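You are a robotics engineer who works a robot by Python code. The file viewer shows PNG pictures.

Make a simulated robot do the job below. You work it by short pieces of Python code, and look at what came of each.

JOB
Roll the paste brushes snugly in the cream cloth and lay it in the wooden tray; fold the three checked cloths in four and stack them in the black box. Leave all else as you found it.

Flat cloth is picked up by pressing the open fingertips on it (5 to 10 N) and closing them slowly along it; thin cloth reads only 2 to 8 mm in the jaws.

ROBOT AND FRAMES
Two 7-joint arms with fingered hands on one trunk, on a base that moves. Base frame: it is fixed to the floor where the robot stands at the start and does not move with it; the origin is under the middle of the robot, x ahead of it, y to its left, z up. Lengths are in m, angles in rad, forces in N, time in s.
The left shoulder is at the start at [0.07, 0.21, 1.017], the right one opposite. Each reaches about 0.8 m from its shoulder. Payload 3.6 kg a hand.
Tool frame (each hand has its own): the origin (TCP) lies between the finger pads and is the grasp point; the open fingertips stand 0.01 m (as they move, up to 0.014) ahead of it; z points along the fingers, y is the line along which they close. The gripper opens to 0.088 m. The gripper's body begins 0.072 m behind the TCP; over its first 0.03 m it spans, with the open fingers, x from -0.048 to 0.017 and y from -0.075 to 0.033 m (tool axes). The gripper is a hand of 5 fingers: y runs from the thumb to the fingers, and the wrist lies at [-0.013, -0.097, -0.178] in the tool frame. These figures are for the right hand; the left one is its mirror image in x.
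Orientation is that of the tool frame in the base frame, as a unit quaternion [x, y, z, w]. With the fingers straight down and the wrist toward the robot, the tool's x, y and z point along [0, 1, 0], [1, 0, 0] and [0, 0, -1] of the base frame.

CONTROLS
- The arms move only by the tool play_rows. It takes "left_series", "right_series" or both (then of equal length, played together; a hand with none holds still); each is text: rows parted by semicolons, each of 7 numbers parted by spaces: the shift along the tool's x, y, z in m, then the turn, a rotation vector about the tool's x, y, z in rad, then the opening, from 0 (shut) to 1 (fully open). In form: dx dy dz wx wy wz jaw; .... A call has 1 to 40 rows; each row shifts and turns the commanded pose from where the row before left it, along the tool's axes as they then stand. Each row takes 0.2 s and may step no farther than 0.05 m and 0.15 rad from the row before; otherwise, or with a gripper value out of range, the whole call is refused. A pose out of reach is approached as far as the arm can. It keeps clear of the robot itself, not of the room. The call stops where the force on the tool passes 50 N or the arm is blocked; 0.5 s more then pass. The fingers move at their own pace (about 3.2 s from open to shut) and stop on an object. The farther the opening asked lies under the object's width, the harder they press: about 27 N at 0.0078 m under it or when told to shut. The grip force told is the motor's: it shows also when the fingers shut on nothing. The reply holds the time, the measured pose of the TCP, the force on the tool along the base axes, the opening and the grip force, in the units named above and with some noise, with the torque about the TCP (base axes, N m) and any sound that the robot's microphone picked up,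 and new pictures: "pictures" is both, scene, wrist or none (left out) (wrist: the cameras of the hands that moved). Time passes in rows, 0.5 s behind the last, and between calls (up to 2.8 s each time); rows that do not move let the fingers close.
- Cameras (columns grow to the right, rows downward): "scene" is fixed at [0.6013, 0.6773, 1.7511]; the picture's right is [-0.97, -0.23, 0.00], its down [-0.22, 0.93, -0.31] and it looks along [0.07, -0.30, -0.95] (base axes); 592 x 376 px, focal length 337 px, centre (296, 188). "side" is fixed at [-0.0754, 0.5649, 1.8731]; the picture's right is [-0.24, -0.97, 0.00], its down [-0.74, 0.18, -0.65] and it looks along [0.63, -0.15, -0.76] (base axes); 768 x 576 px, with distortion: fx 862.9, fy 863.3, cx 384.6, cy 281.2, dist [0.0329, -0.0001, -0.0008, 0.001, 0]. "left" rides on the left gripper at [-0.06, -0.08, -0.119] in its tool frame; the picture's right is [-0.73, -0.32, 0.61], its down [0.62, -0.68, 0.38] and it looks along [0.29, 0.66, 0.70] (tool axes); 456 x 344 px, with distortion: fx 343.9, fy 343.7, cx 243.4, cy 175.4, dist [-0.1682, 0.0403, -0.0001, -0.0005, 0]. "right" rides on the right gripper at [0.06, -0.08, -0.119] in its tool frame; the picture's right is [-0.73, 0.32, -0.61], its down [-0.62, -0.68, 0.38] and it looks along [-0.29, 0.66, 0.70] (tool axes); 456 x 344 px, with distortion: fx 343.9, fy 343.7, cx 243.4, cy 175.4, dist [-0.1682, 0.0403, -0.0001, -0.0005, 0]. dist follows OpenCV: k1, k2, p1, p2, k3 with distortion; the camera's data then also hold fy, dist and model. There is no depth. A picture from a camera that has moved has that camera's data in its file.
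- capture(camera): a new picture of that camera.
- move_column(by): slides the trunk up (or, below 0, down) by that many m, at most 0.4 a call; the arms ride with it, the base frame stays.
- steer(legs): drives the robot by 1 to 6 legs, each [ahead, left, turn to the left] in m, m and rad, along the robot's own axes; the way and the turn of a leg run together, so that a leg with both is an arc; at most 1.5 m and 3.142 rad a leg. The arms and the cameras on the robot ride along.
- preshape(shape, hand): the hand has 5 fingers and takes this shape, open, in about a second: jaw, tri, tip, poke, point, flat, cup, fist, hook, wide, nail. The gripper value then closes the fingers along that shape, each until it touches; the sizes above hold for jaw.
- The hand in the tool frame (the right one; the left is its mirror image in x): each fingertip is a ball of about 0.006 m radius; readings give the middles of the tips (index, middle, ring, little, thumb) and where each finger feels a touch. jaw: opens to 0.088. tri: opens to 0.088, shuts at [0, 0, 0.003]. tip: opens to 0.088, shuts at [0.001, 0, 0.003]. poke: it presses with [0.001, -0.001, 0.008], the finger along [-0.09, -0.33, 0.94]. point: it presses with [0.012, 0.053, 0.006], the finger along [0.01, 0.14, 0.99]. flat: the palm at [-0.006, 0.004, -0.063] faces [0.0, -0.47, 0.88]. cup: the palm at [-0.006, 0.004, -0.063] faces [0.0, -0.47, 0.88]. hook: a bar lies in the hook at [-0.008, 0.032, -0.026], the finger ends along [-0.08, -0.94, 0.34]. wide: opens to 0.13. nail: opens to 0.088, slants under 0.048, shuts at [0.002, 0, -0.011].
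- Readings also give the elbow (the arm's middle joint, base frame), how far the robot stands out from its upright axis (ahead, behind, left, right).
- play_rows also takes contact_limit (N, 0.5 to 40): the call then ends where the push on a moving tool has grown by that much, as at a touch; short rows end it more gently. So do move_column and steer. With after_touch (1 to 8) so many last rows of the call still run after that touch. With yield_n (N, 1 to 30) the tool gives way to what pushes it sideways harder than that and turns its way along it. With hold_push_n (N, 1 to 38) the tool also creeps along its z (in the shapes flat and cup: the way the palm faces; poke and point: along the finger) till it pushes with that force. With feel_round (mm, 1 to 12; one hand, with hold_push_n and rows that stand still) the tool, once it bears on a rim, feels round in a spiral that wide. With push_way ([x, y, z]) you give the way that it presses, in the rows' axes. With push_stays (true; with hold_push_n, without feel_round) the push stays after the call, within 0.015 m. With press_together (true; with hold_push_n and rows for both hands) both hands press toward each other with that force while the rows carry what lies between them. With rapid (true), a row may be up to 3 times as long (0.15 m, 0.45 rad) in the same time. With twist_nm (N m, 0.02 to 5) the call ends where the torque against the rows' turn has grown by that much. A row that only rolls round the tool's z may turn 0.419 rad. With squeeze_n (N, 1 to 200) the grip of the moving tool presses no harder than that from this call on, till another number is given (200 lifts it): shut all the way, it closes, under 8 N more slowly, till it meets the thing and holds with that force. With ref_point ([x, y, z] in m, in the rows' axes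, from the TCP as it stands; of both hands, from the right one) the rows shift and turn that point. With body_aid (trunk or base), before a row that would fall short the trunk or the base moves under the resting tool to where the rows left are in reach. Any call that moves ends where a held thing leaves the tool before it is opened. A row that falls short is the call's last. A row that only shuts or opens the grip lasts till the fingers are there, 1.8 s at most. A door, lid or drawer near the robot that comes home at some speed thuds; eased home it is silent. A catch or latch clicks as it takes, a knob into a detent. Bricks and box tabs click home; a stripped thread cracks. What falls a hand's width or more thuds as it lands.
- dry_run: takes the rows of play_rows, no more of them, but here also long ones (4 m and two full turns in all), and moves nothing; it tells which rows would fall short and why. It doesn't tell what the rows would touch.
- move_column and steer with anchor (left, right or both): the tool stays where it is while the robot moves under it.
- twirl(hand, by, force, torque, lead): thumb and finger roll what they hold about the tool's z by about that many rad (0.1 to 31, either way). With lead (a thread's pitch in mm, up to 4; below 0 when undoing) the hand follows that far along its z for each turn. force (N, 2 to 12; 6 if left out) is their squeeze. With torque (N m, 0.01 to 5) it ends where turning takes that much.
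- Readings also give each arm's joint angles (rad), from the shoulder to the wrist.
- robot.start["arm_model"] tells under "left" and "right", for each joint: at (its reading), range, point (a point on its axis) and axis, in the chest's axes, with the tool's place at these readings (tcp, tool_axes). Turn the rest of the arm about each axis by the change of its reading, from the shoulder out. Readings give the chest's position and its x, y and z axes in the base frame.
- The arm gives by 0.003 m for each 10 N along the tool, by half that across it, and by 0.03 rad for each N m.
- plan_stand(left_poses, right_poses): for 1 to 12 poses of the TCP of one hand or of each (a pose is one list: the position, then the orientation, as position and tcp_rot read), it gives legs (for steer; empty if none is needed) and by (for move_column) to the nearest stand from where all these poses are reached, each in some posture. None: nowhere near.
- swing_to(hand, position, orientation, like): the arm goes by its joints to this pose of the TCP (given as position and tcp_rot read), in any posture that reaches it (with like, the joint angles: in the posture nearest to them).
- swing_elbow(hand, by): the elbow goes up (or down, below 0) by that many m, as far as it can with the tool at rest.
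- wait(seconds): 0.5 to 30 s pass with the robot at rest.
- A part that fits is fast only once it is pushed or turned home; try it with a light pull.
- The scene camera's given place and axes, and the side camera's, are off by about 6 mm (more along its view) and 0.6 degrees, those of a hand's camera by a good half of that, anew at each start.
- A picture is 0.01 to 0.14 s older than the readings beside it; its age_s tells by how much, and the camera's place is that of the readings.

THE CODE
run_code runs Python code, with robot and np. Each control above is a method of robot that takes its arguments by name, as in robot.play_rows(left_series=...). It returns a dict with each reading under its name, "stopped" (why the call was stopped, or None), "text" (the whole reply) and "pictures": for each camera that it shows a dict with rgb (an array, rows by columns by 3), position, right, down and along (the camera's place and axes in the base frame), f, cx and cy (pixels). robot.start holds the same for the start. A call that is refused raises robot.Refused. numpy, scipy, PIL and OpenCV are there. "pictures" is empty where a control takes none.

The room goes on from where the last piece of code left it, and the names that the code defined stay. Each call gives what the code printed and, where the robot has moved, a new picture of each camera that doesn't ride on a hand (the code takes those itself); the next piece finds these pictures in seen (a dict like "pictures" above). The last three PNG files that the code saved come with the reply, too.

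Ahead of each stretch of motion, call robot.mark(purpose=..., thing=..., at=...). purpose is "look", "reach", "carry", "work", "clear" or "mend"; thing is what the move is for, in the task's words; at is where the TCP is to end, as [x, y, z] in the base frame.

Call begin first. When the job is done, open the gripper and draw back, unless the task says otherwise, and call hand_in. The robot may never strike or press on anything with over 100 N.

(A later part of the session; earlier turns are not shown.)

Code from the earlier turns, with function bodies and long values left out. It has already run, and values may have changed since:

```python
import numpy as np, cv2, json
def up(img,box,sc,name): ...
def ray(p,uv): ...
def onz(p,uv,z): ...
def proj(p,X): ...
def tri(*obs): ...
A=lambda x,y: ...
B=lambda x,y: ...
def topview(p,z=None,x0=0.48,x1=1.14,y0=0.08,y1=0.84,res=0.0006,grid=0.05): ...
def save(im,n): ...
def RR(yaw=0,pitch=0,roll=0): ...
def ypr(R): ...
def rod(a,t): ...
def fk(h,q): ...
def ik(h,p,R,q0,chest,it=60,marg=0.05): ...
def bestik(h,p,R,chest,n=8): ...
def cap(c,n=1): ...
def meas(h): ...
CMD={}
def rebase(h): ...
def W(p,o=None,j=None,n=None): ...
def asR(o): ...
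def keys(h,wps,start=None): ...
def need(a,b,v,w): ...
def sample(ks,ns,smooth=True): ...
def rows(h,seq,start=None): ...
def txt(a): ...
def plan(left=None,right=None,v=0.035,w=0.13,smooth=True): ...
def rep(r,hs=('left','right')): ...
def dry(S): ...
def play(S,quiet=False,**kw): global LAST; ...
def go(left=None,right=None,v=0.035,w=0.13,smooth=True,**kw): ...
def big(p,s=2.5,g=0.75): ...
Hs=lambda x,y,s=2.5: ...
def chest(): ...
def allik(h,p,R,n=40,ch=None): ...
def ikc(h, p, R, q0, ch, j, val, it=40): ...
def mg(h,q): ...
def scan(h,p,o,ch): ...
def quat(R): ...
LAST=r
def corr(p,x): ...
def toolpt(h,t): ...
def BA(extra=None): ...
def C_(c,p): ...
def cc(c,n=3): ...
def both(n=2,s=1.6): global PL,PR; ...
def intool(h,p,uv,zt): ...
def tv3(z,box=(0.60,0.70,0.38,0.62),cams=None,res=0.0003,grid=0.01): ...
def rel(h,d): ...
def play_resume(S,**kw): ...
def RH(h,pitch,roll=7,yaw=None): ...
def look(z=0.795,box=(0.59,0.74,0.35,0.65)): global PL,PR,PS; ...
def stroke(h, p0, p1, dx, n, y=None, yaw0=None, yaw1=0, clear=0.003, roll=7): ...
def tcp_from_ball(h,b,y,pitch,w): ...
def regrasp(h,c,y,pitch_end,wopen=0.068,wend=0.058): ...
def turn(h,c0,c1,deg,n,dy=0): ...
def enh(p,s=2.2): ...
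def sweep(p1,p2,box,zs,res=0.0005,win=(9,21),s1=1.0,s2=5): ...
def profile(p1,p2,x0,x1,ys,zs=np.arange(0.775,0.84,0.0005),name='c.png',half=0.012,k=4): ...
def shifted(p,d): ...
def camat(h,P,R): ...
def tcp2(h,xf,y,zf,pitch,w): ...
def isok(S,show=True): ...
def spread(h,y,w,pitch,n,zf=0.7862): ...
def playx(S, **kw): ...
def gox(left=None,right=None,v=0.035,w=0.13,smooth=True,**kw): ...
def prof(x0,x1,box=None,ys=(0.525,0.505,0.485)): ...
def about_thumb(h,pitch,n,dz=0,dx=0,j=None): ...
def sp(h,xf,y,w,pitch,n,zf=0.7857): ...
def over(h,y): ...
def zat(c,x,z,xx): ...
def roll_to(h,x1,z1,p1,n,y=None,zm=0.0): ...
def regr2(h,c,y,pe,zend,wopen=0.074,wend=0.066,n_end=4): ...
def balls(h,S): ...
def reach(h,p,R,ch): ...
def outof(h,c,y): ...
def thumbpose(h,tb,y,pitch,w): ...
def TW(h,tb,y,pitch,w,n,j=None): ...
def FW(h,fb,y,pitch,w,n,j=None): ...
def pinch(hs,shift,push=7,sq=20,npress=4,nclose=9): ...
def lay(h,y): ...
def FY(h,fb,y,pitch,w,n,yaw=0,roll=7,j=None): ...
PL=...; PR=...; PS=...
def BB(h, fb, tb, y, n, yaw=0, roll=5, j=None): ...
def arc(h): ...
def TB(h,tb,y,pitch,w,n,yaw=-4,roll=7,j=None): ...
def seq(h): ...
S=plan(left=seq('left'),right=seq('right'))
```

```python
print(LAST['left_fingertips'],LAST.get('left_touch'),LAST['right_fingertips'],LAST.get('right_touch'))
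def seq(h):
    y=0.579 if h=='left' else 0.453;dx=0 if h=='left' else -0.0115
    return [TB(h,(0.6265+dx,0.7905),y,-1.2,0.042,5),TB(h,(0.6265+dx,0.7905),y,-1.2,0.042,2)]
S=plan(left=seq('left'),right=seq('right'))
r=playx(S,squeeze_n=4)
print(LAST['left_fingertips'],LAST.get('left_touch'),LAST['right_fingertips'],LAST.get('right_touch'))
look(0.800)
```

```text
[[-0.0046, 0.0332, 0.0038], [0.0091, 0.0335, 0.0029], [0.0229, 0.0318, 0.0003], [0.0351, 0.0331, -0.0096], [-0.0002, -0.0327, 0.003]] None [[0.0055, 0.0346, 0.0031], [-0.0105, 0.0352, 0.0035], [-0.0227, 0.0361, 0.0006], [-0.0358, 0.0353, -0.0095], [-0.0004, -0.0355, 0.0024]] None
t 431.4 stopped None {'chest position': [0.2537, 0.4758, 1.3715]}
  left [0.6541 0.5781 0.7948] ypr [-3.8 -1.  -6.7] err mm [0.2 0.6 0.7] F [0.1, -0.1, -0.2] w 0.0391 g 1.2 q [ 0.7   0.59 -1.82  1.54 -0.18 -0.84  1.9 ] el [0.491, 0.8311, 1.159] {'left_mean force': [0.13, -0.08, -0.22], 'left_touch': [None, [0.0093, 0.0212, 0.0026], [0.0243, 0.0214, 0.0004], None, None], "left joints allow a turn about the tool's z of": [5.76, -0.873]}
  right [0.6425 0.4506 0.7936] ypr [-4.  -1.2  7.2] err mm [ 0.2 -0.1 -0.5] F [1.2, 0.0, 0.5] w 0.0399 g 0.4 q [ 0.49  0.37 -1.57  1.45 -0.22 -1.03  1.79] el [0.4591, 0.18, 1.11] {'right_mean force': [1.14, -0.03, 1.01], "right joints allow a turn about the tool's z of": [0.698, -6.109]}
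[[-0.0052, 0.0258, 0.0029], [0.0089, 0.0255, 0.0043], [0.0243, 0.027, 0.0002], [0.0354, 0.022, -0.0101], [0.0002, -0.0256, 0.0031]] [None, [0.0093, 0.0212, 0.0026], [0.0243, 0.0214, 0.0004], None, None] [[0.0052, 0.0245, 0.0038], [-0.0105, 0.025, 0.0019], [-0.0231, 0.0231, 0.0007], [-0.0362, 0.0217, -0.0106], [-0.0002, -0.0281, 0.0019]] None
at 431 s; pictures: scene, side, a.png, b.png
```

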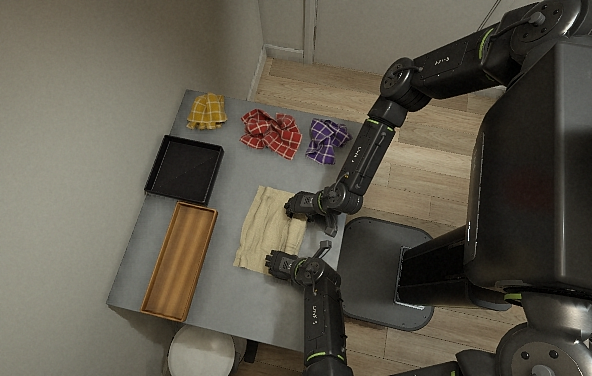

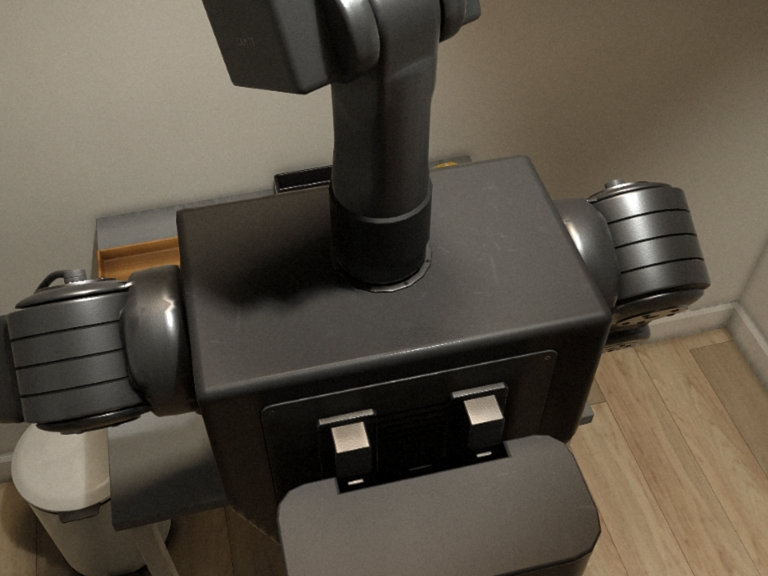

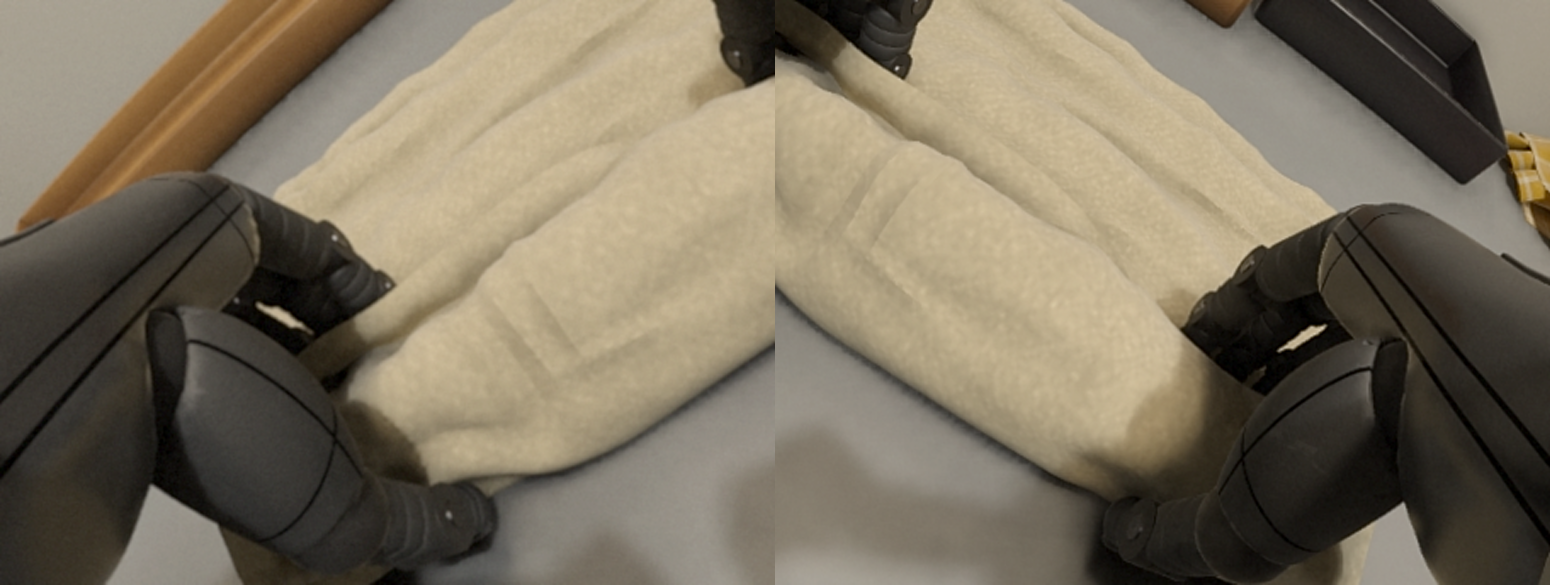

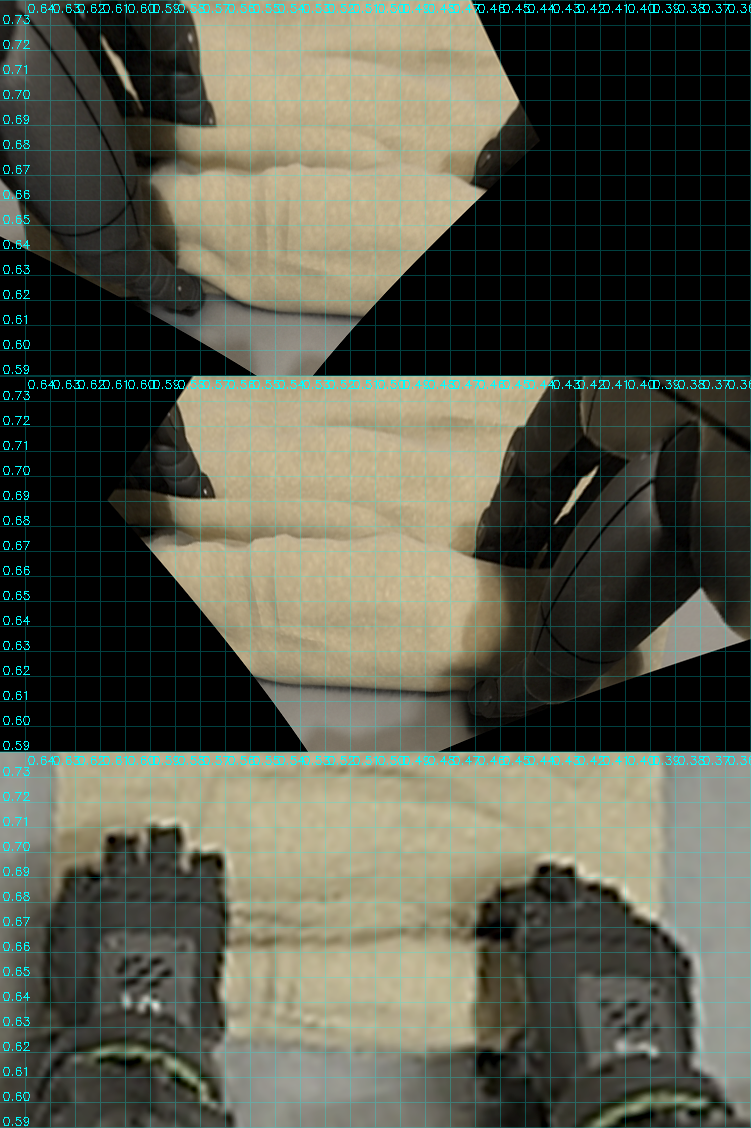

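```python
robot.mark(purpose='reach',thing='far hem of the cream cloth',at=[0.780,0.586,0.815])
def seq(h):
    y=0.579 if h=='left' else 0.453;dx=0 if h=='left' else -0.0115
    y2=0.586 if h=='left' else 0.436
    return [TB(h,(0.6225+dx,0.7915),y,-1.2,0.054,3),TB(h,(0.6225+dx,0.828),y,-1.2,0.056,3),W((0.72,(y+y2)/2,0.842),RH(h,-1.5,5,-3),0.042/0.088,3),W((0.780,y2,0.818),RH(h,-1.5,4,-2),0.028/0.088,4)]
S=plan(left=seq('left'),right=seq('right'))
print(isok(S))
r=playx(S)
look(0.785,(0.60,0.83,0.35,0.67))
save(np.hstack([topview(p,0.785,0.58,0.84,0.36,0.68,0.0006,0.02) for p in (PL,PR,PS)]),'b.png')
```

```text
True
t 435.5 stopped None {'chest position': [0.2547, 0.4757, 1.3716]}
  left [0.7802 0.587  0.8181] ypr [-2.  -1.3 -3.9] err mm [0.2 1.  0.1] F [-0.3, -0.2, -0.1] w 0.0279 g 0.0 q [ 0.89  0.45 -1.81  1.22  0.15 -0.67  1.7 ] el [0.543, 0.791, 1.185] {"left joints allow a turn about the tool's z of": [1.396, -1.571]}
  right [0.7805 0.4355 0.8182] ypr [-2.1 -1.5  4. ] err mm [ 0.5 -0.5  0.2] F [0.6, -0.1, 0.3] w 0.0281 g 0.0 q [ 0.72  0.25 -1.52  1.1   0.09 -0.82  1.52] el [0.523, 0.216, 1.145] {"right joints allow a turn about the tool's z of": [1.047, -1.396]}
at 436 s; pictures: scene, side, a.png, b.png
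```

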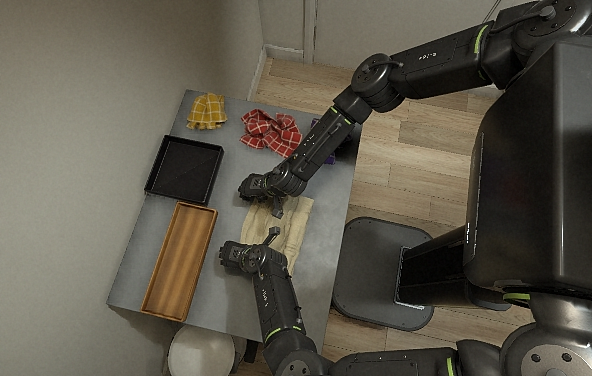

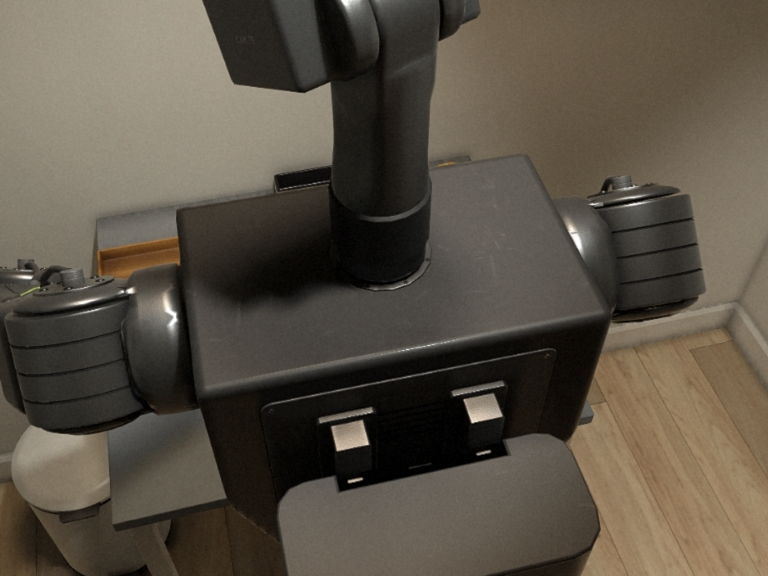

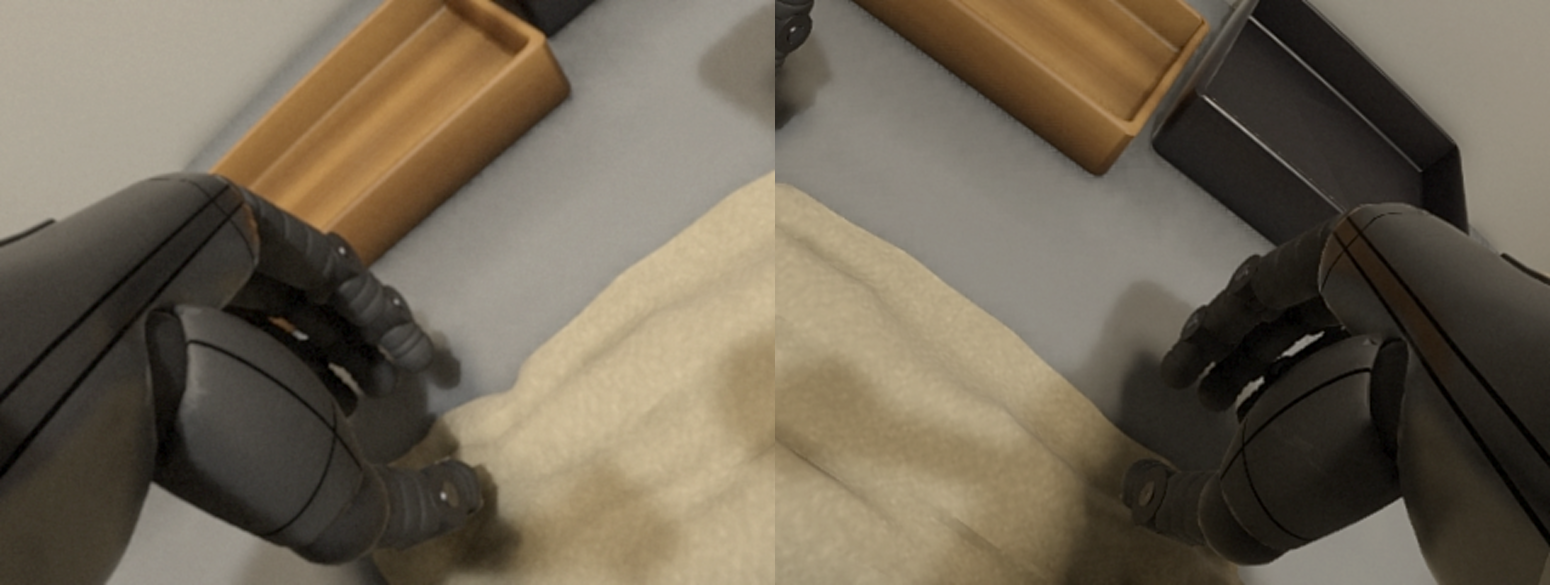

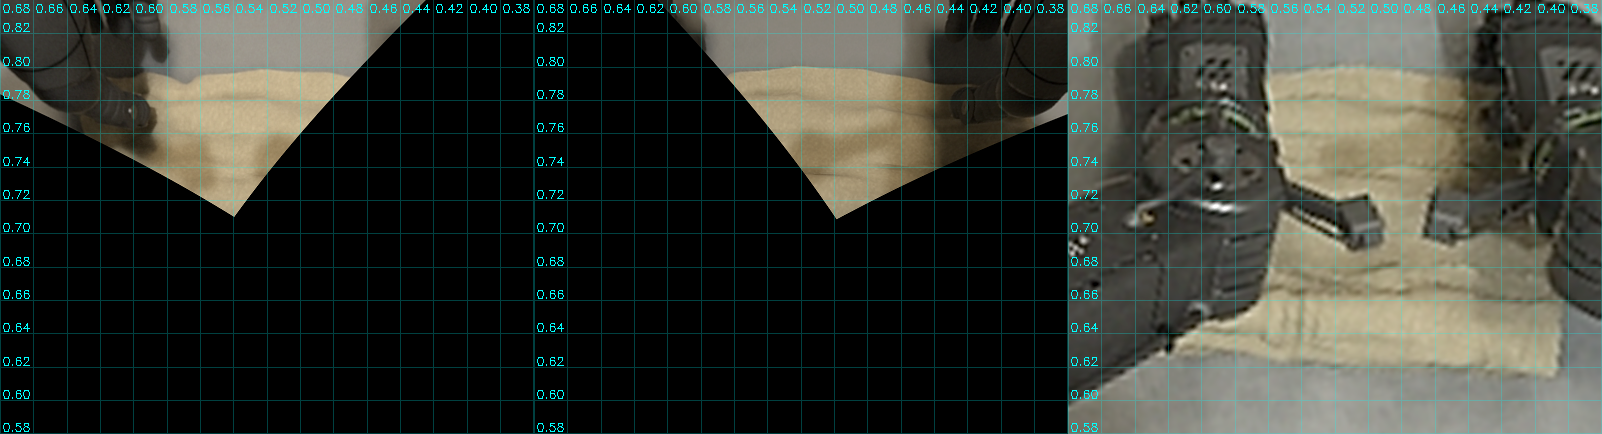

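```python
robot.mark(purpose='reach',thing='far hem of the cream cloth',at=[0.767,0.586,0.790])
S=plan(left=[FY('left',(0.787,0.7895),0.595,-1.8,0.026,4,yaw=-2,roll=4)],right=[FY('right',(0.7845,0.7895),0.427,-1.8,0.026,4,yaw=-2,roll=4)])
print(isok(S))
r=playx(S)
r=pinch(['left','right'],{'left':-0.009,'right':-0.009},push=7,sq=20,npress=4,nclose=7)
look(0.785,(0.60,0.83,0.35,0.67))
```

```text
True
t 437.0 stopped None {'chest position': [0.2547, 0.4758, 1.3716]}
  left [0.7676 0.5884 0.793 ] ypr [-2.  -1.4 -4. ] err mm [0.5 1.5 0.5] F [0.2, -0.1, 0.0] w 0.0269 g 0.1 q [ 0.82  0.42 -1.79  1.15  0.07 -0.64  1.74] el [0.532, 0.783, 1.169] {"left joints allow a turn about the tool's z of": [1.396, -1.396]}
  right [0.7659 0.4356 0.7924] ypr [-2.1 -1.9  4.1] err mm [ 0.7 -0.8 -0.1] F [1.1, 0.0, 0.7] w 0.026 g 0.0 q [ 0.67  0.22 -1.51  1.03  0.   -0.77  1.58] el [0.51, 0.225, 1.133] {"right joints allow a turn about the tool's z of": [0.873, -1.396]}
t 440.2 stopped None {'chest position': [0.2521, 0.4756, 1.3717]}
  left [0.7585 0.5868 0.7896] ypr [-2.  -2.1 -3.9] err mm [0. 0. 0.] F [0.4, -2.1, 9.0] w 0.0044 g 19.7 q [ 0.79  0.43 -1.77  1.16  0.02 -0.65  1.76] el [0.526, 0.785, 1.163] {"left joints allow a turn about the tool's z of": [1.396, -1.396]}
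  right [0.7568 0.4365 0.789 ] ypr [-1.9 -2.1  4.2] err mm [0. 0. 0.] F [2.0, -0.5, 8.3] w 0.0044 g 20.0 q [ 0.65  0.22 -1.51  1.04 -0.03 -0.77  1.6 ] el [0.506, 0.224, 1.129] {"right joints allow a turn about the tool's z of": [0.873, -1.396]}
at 441 s; pictures: scene, side, a.png, b.png
```

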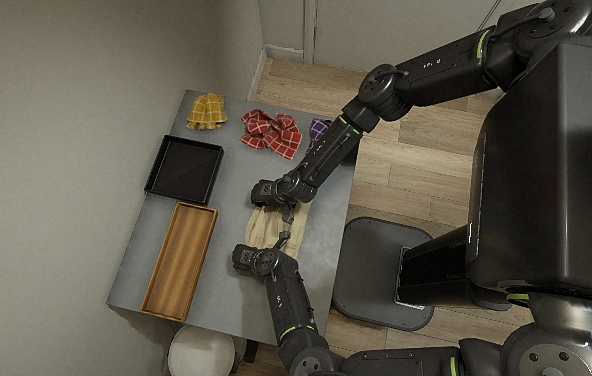

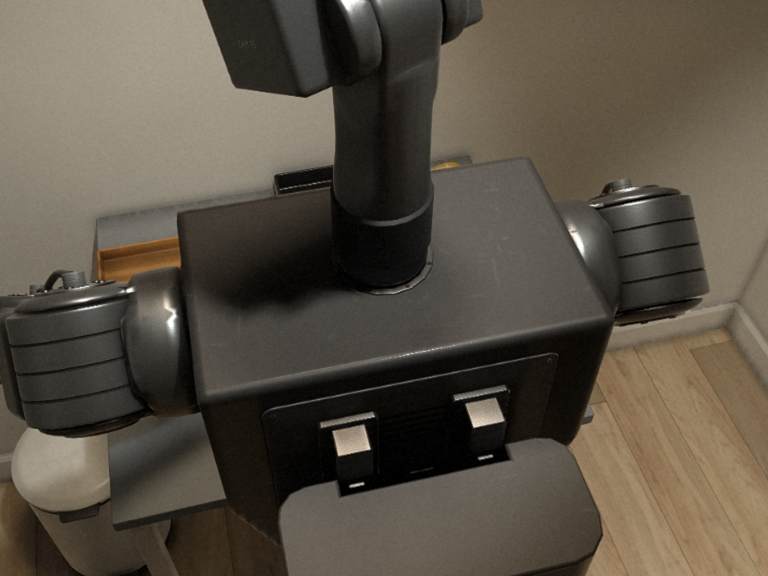

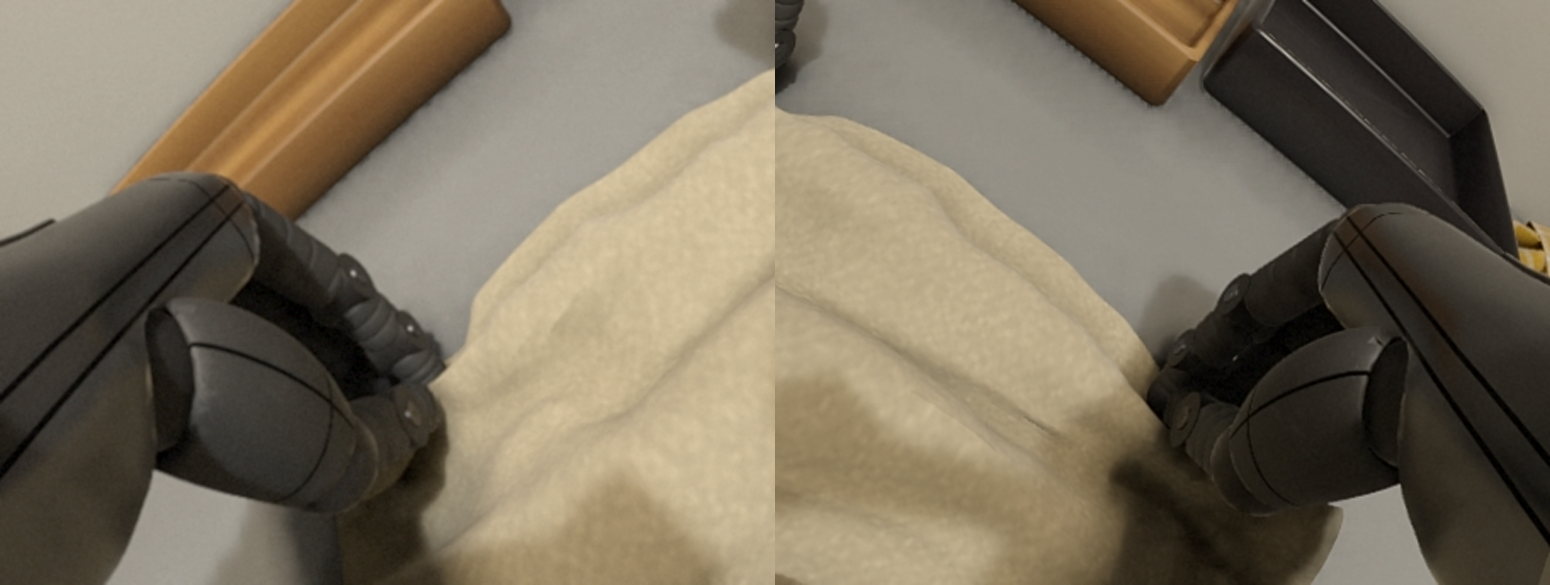

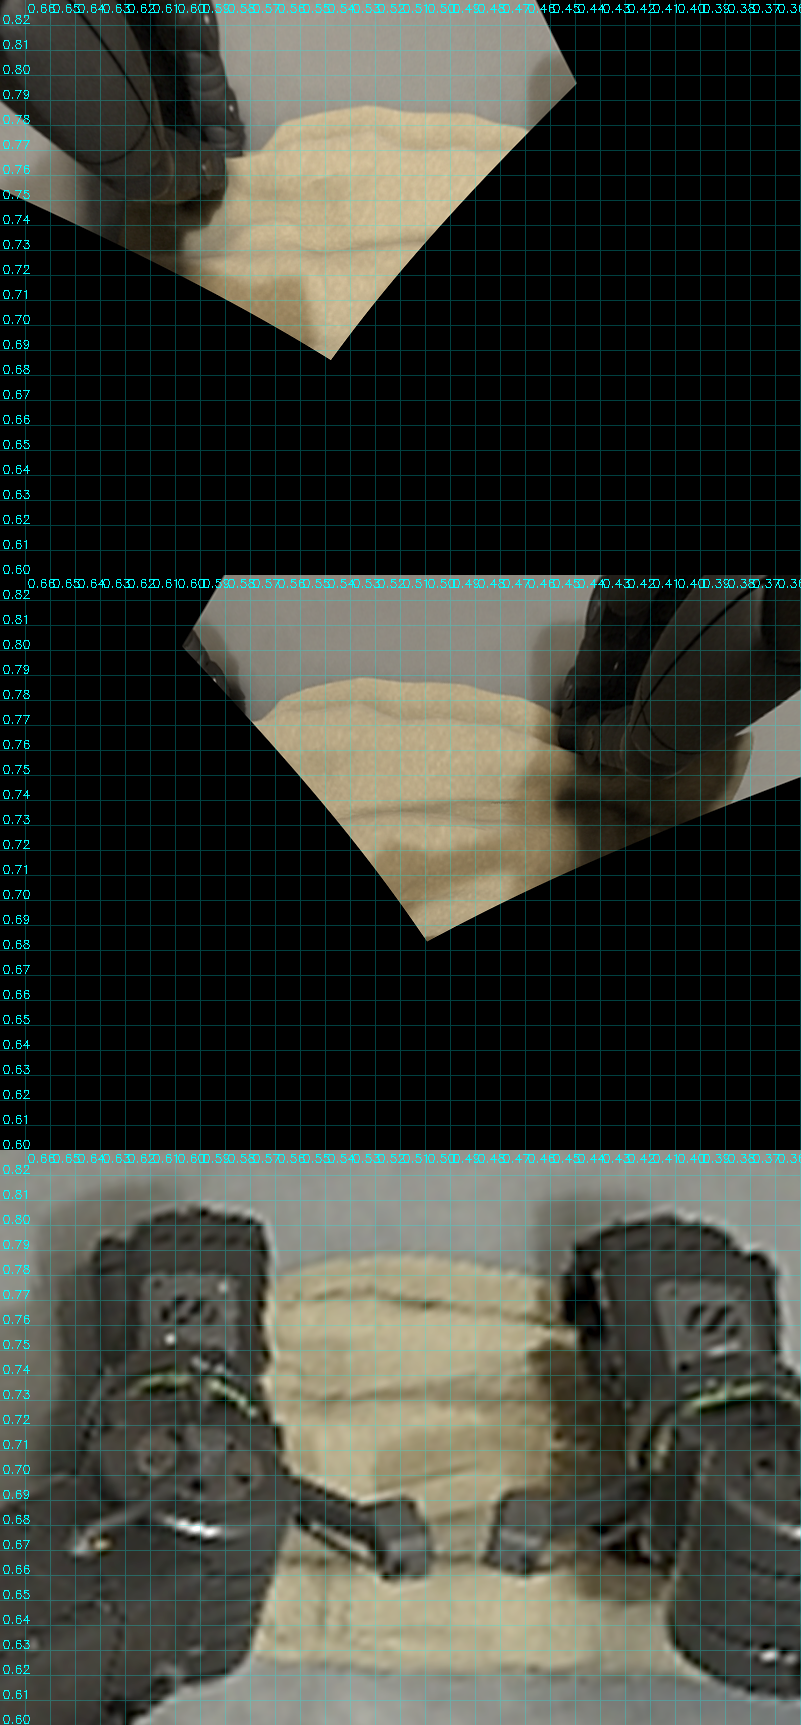

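```python
robot.mark(purpose='work',thing='cream cloth: wrap the far flap over the brushes',at=[0.620,0.594,0.828])
def arc(h):
    y0,y1=(0.5868,0.594) if h=='left' else (0.4365,0.4455)
    dx=[0,0,0,0,0] if h=='left' else [-0.001,-0.004,-0.010,-0.016,-0.020]
    dz=[0,0,0,0,0] if h=='left' else [0,0.002,0.005,0.005,0.002]
    P=[(0.757,0.803,-2,2),(0.741,0.829,-5,3),(0.702,0.856,-12,4),(0.657,0.853,-18,4),(0.623,0.829,-24,4)]
    return [W((x+d,y0+(y1-y0)*(0.757-x)/0.134,z+e),RH(h,p,4,-4 if i>1 else -2.5),0,n) for i,((x,z,p,n),d,e) in enumerate(zip(P,dx,dz))]
S=plan(left=arc('left'),right=arc('right'))
print(isok(S))
if isok(S): r=playx(S)
look(0.805,(0.57,0.73,0.35,0.67))
```

```text
True
t 442.3 stopped stopped in row 6 (right hand): the held thing left the tool; the commanded pose is now the measured one {'chest position': [0.2542, 0.4758, 1.3716], 'stopped in row 6 (right hand)': 'the held thing left the tool; the commanded pose is now the measured one'}
  left [0.7405 0.5888 0.8259] ypr [-2.4 -4.7 -3.9] err mm [117.5  -5.2  -3.1] F [0.2, 0.2, -0.6] w 0.0027 g 20.0 q [ 0.8   0.55 -1.74  1.43 -0.05 -0.8   1.77] el [0.517, 0.82, 1.175] {"left joints allow a turn about the tool's z of": [2.094, -2.269]}
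  right [0.7369 0.4379 0.8285] ypr [-2.8 -4.7  3.9] err mm [133.9  -7.6  -2.5] F [1.1, -0.7, -0.6] w 0.0 g 3.2 q [ 0.63  0.34 -1.49  1.34 -0.09 -0.97  1.61] el [0.497, 0.19, 1.131] {"right joints allow a turn about the tool's z of": [0.873, -2.269]}
t 445.4 stopped None {'chest position': [0.2529, 0.4758, 1.3713]}
  left [0.623  0.5941 0.8294] ypr [ -4.1 -23.9  -4. ] err mm [0.  0.1 0.4] F [2.2, 0.5, -1.2] w 0.0027 g 19.7 q [ 0.48  0.67 -1.79  1.66 -0.81 -1.14  2.13] el [0.438, 0.853, 1.14] {"left joints allow a turn about the tool's z of": [1.92, -1.745]}
  right [0.6032 0.4451 0.8314] ypr [ -4.  -24.    3.9] err mm [ 0.2 -0.4  0.4] F [0.9, -1.4, 0.7] w 0.0 g 2.8 q [ 0.2   0.39 -1.46  1.56 -0.89 -1.24  1.88] el [0.381, 0.175, 1.083] {"right joints allow a turn about the tool's z of": [1.047, -2.269]}
at 445 s; pictures: scene, side, a.png, b.png
```

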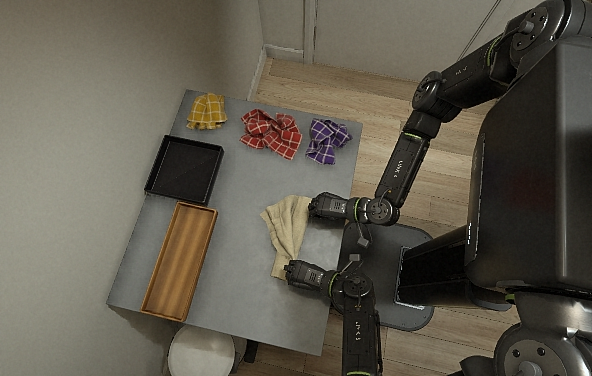

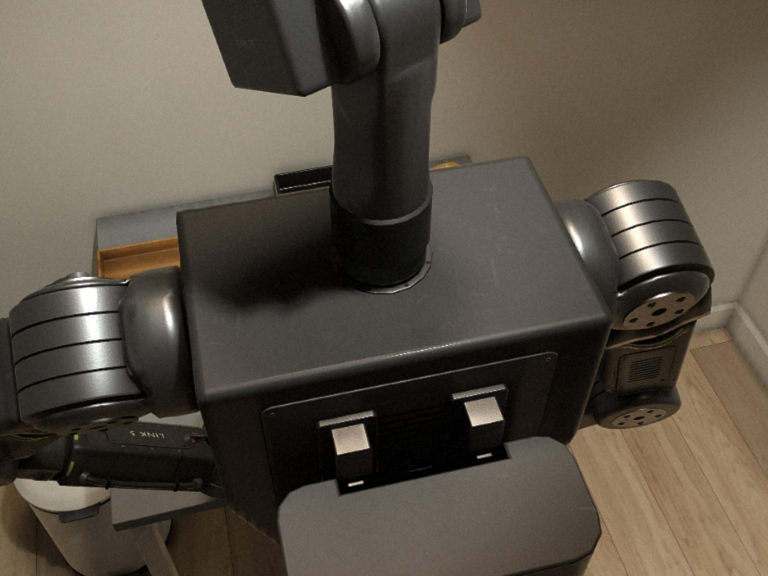

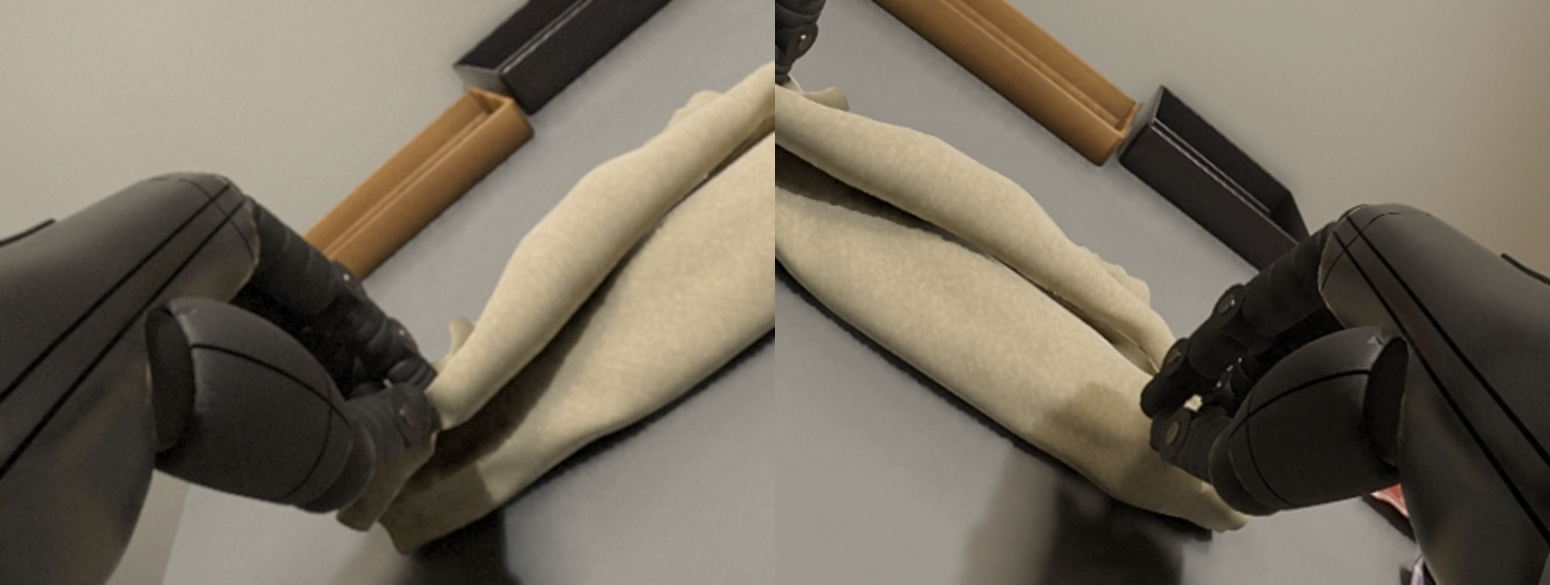

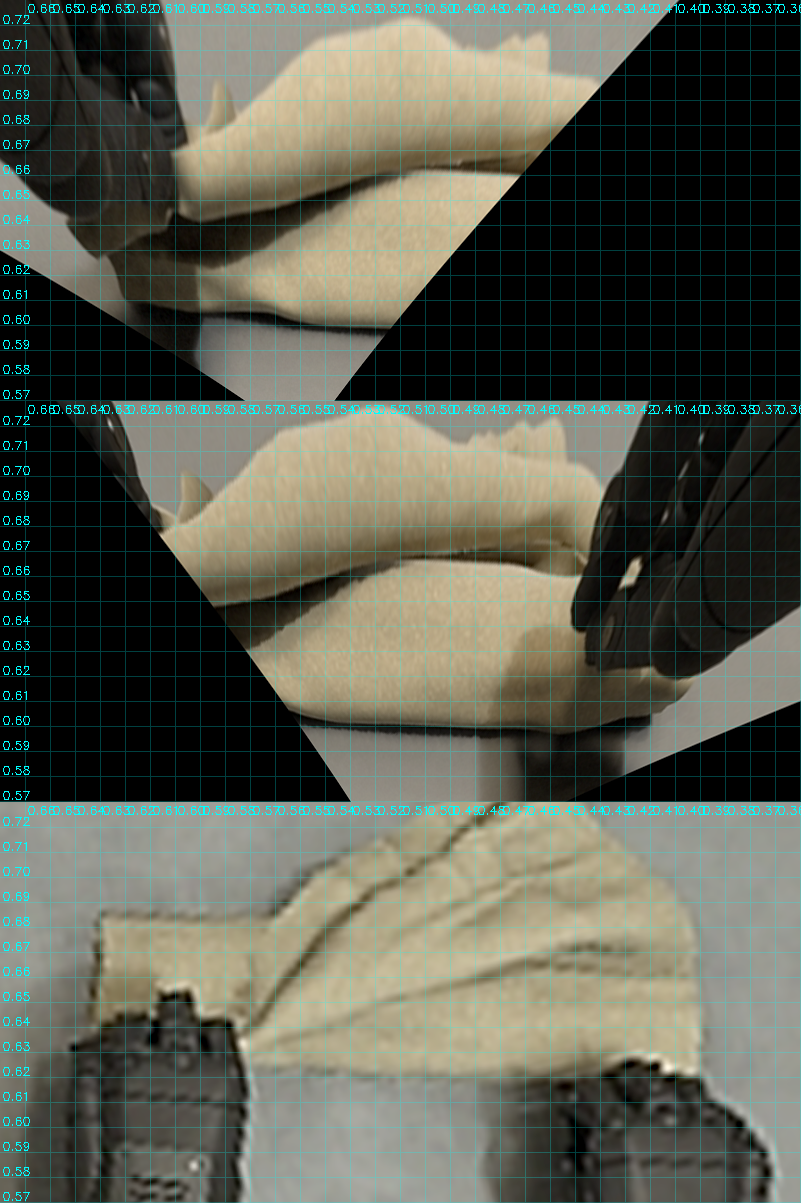

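```python
PS=cc('scene',4)
save(topview(PS,0.795,0.56,0.82,0.34,0.68,0.0003,0.02),'b.png')
save(np.hstack([big(PL,1.7),big(PR,1.7)]),'a.png')
print(LAST['right_fingertips'],LAST['left_fingertips'])
```

```text
[[0.0057, 0.0064, 0.0038], [-0.0087, 0.0024, 0.0037], [-0.0231, 0.0024, 0.0002], [-0.0366, 0.0039, -0.0108], [0.0006, -0.0005, 0.0002]] [[-0.0024, 0.0094, 0.0039], [0.0096, 0.0054, 0.0017], [0.0232, 0.0015, -0.0002], [0.0351, 0.0033, -0.0098], [0.0015, 0.003, -0.0021]]
at 445 s; pictures: b.png, a.png
```

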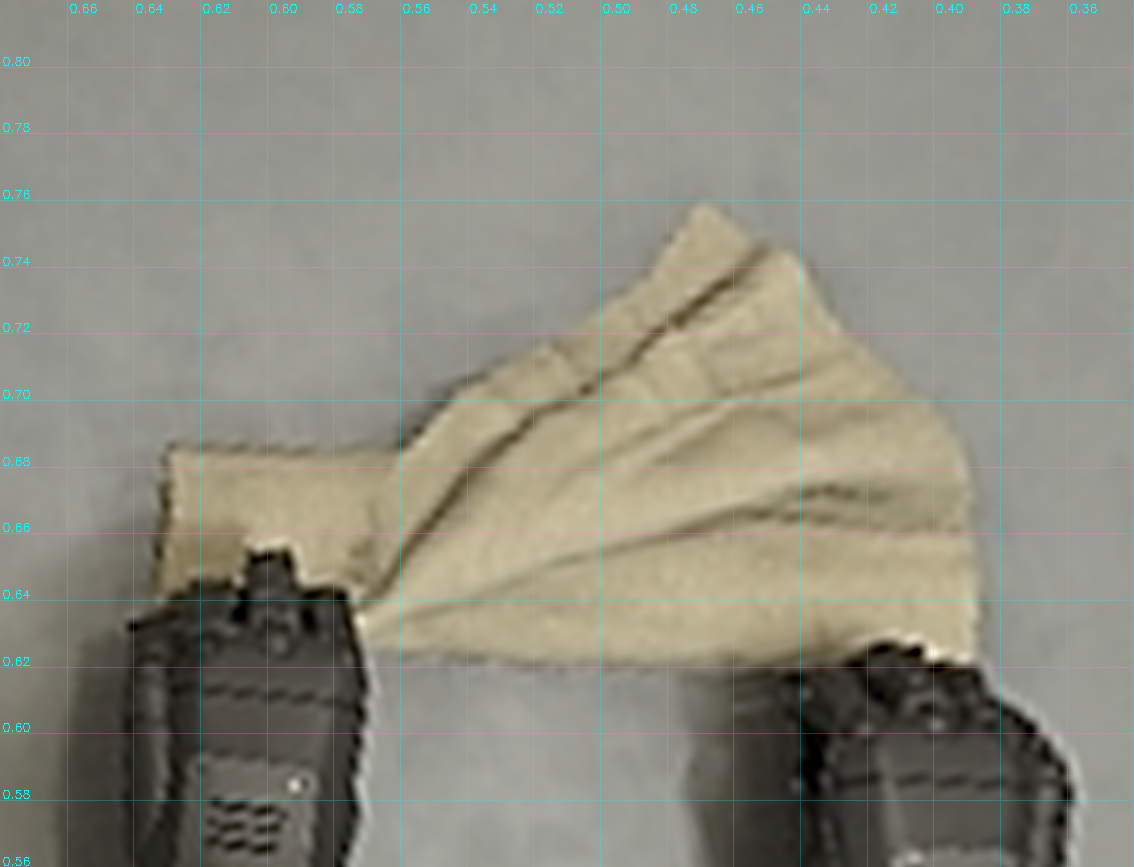

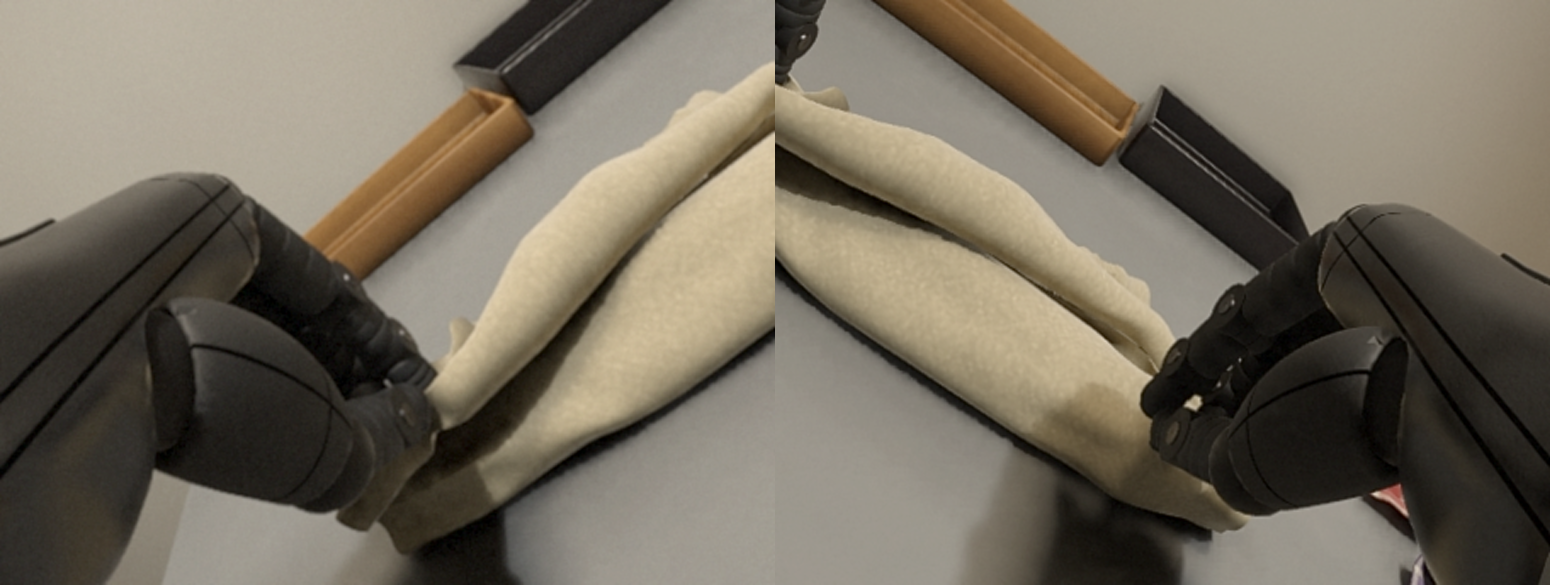

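```python
robot.mark(purpose='mend',thing='slipped far hem of the cream cloth',at=[0.730,0.488,0.835])
S=plan(right=[W((0.630,0.450,0.865),RR(8,-15,4),0.012/0.088,3),W((0.70,0.472,0.866),RR(30,-5,3),0.030/0.088,4),W((0.730,0.488,0.838),RR(45,-1.5,2),0.036/0.088,4)])
print(isok(S))
if isok(S): r=play(S)
PL,PR,PS=cc('left',1),cc('right',1),cc('scene',2)
save(np.hstack([big(PL,1.7),big(PR,1.7)]),'a.png')
save(np.hstack([topview(p,0.795,0.62,0.80,0.38,0.60,0.0004,0.02) for p in (PL,PR,PS)]),'b.png')
```

```text
True
t 448.4 stopped None {'chest position': [0.2538, 0.4758, 1.3717]}
  right [0.73   0.4878 0.8377] ypr [45.1 -1.5  1.8] err mm [ 0.  -0.2 -0.3] F [0.1, -0.1, -0.1] w 0.0361 g 0.1 q [ 0.91  0.32 -1.8   1.25  0.49 -0.41  0.82] el [0.552, 0.194, 1.182] {"right joints allow a turn about the tool's z of": [1.396, -0.349]}
at 448 s; pictures: scene, side, a.png, b.png
```

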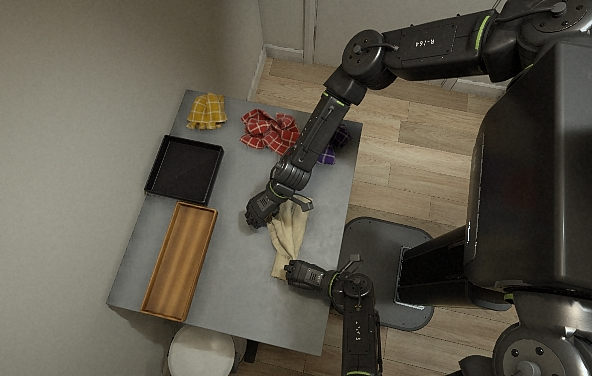

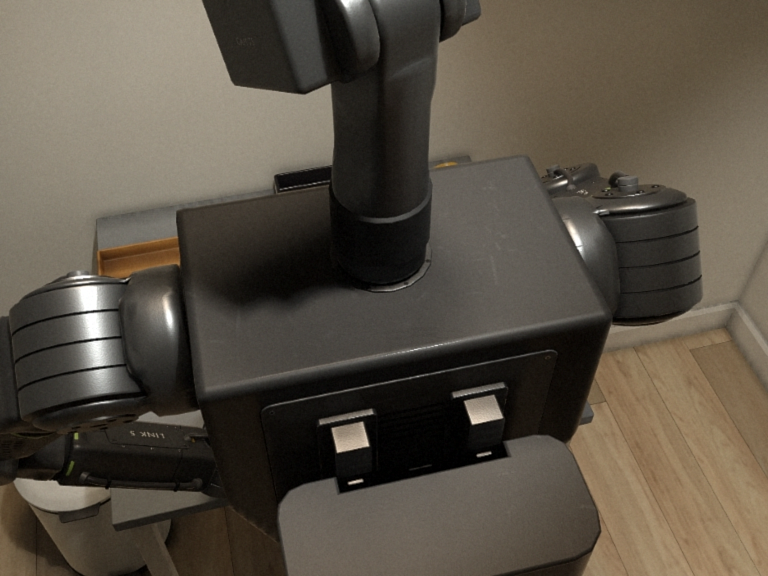

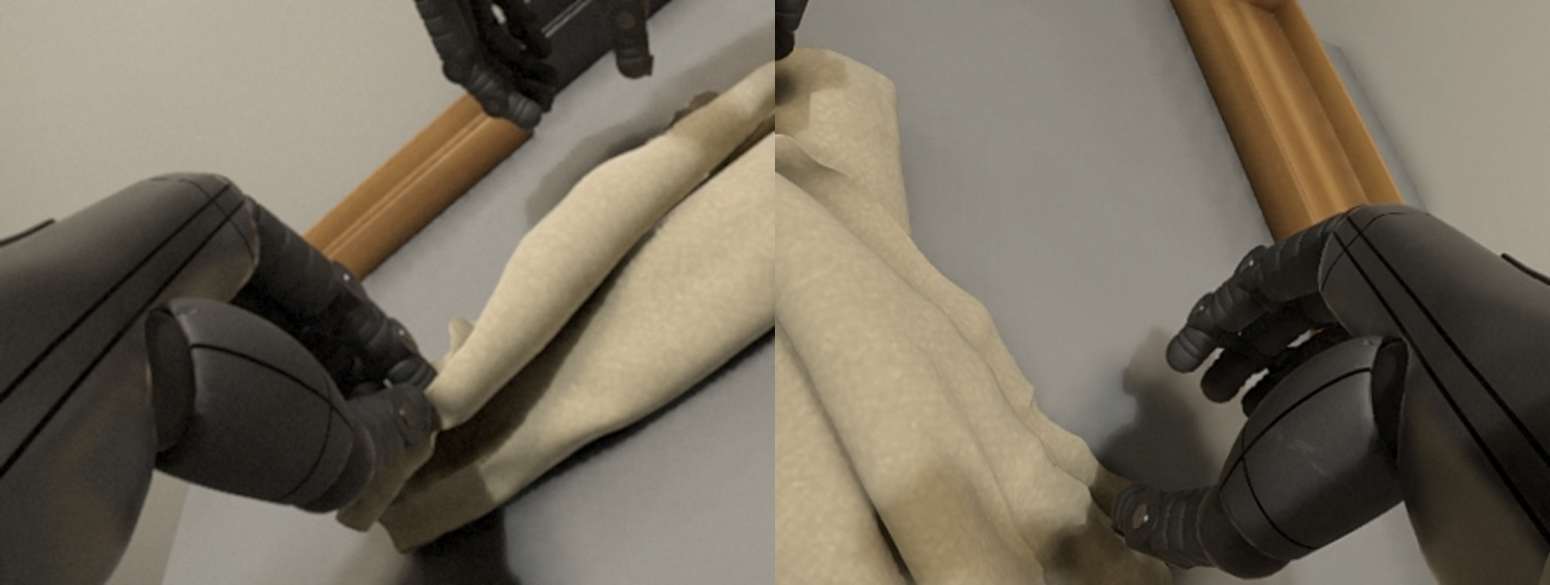

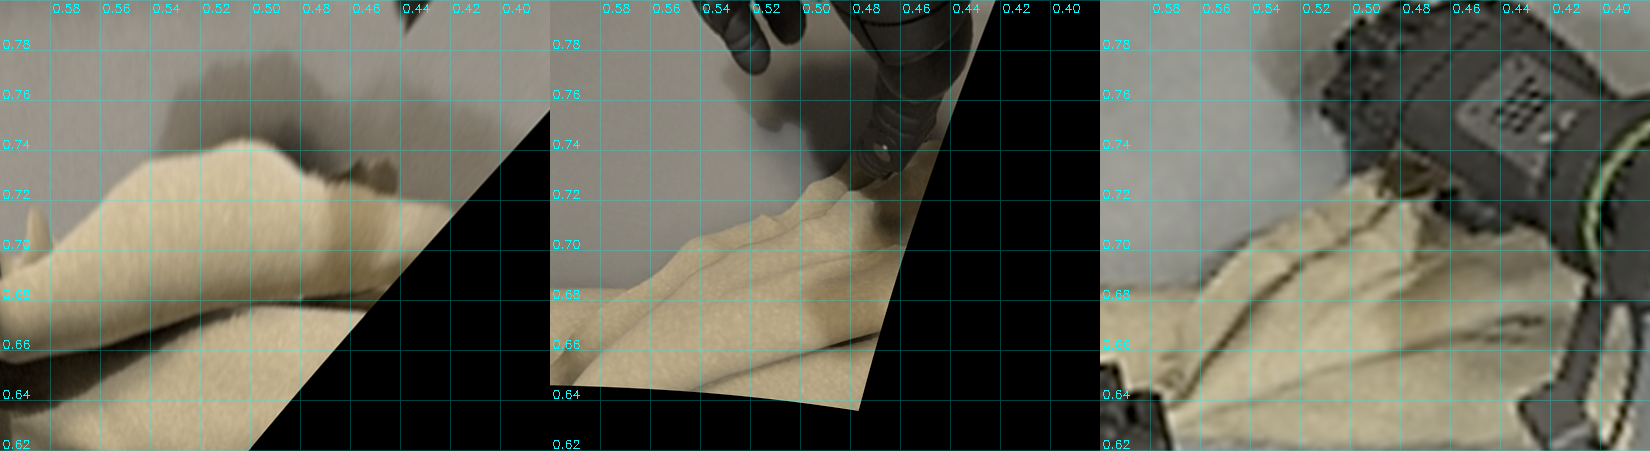

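```python
robot.mark(purpose='mend',thing='slipped far hem of the cream cloth',at=[0.714,0.466,0.791])
S=plan(right=[W((0.7155,0.4675,0.815),RR(45,-1.5,2),0.036/0.088,2),W((0.7142,0.4662,0.7935),RR(45,-1.5,3),0.036/0.088,3)])
r=play(S)
PR=cc('right',1);im0=big(PR,1.7)
r=pinch(['right'],{'right':-0.003},push=7,sq=14,npress=4,nclose=9)
print(LAST['right_fingertips'])
PL,PR,PS=cc('left',1),cc('right',1),cc('scene',2)
save(np.hstack([im0,big(PR,1.7)]),'a.png');save(big(PL,1.7),'b.png')
```

```text
t 450.0 stopped None {'chest position': [0.2539, 0.4759, 1.3716]}
  right [0.7146 0.4658 0.7939] ypr [45.2 -1.3  2.8] err mm [ 0.4 -0.4  0.4] F [1.1, 0.1, 0.3] w 0.0361 g 0.0 q [ 0.82  0.32 -1.8   1.13  0.45 -0.29  0.8 ] el [0.534, 0.195, 1.161] {"right joints allow a turn about the tool's z of": [1.571, -0.873]}
t 454.5 stopped None {'chest position': [0.2528, 0.4758, 1.3717]}
  right [0.7139 0.4648 0.7894] ypr [45.1 -1.8  2.9] err mm [0. 0. 0.] F [2.3, -0.1, 9.4] w 0.0063 g 14.0 q [ 0.8   0.31 -1.79  1.1   0.44 -0.27  0.8 ] el [0.531, 0.197, 1.158] {"right joints allow a turn about the tool's z of": [1.571, -0.873]}
[[0.0054, 0.009, 0.0024], [-0.0095, 0.0081, 0.0018], [-0.0222, 0.0052, 0.0003], [-0.0361, 0.0065, -0.0097], [0.0009, -0.0005, -0.0005]]
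at 454 s; pictures: scene, side, a.png, b.png
```

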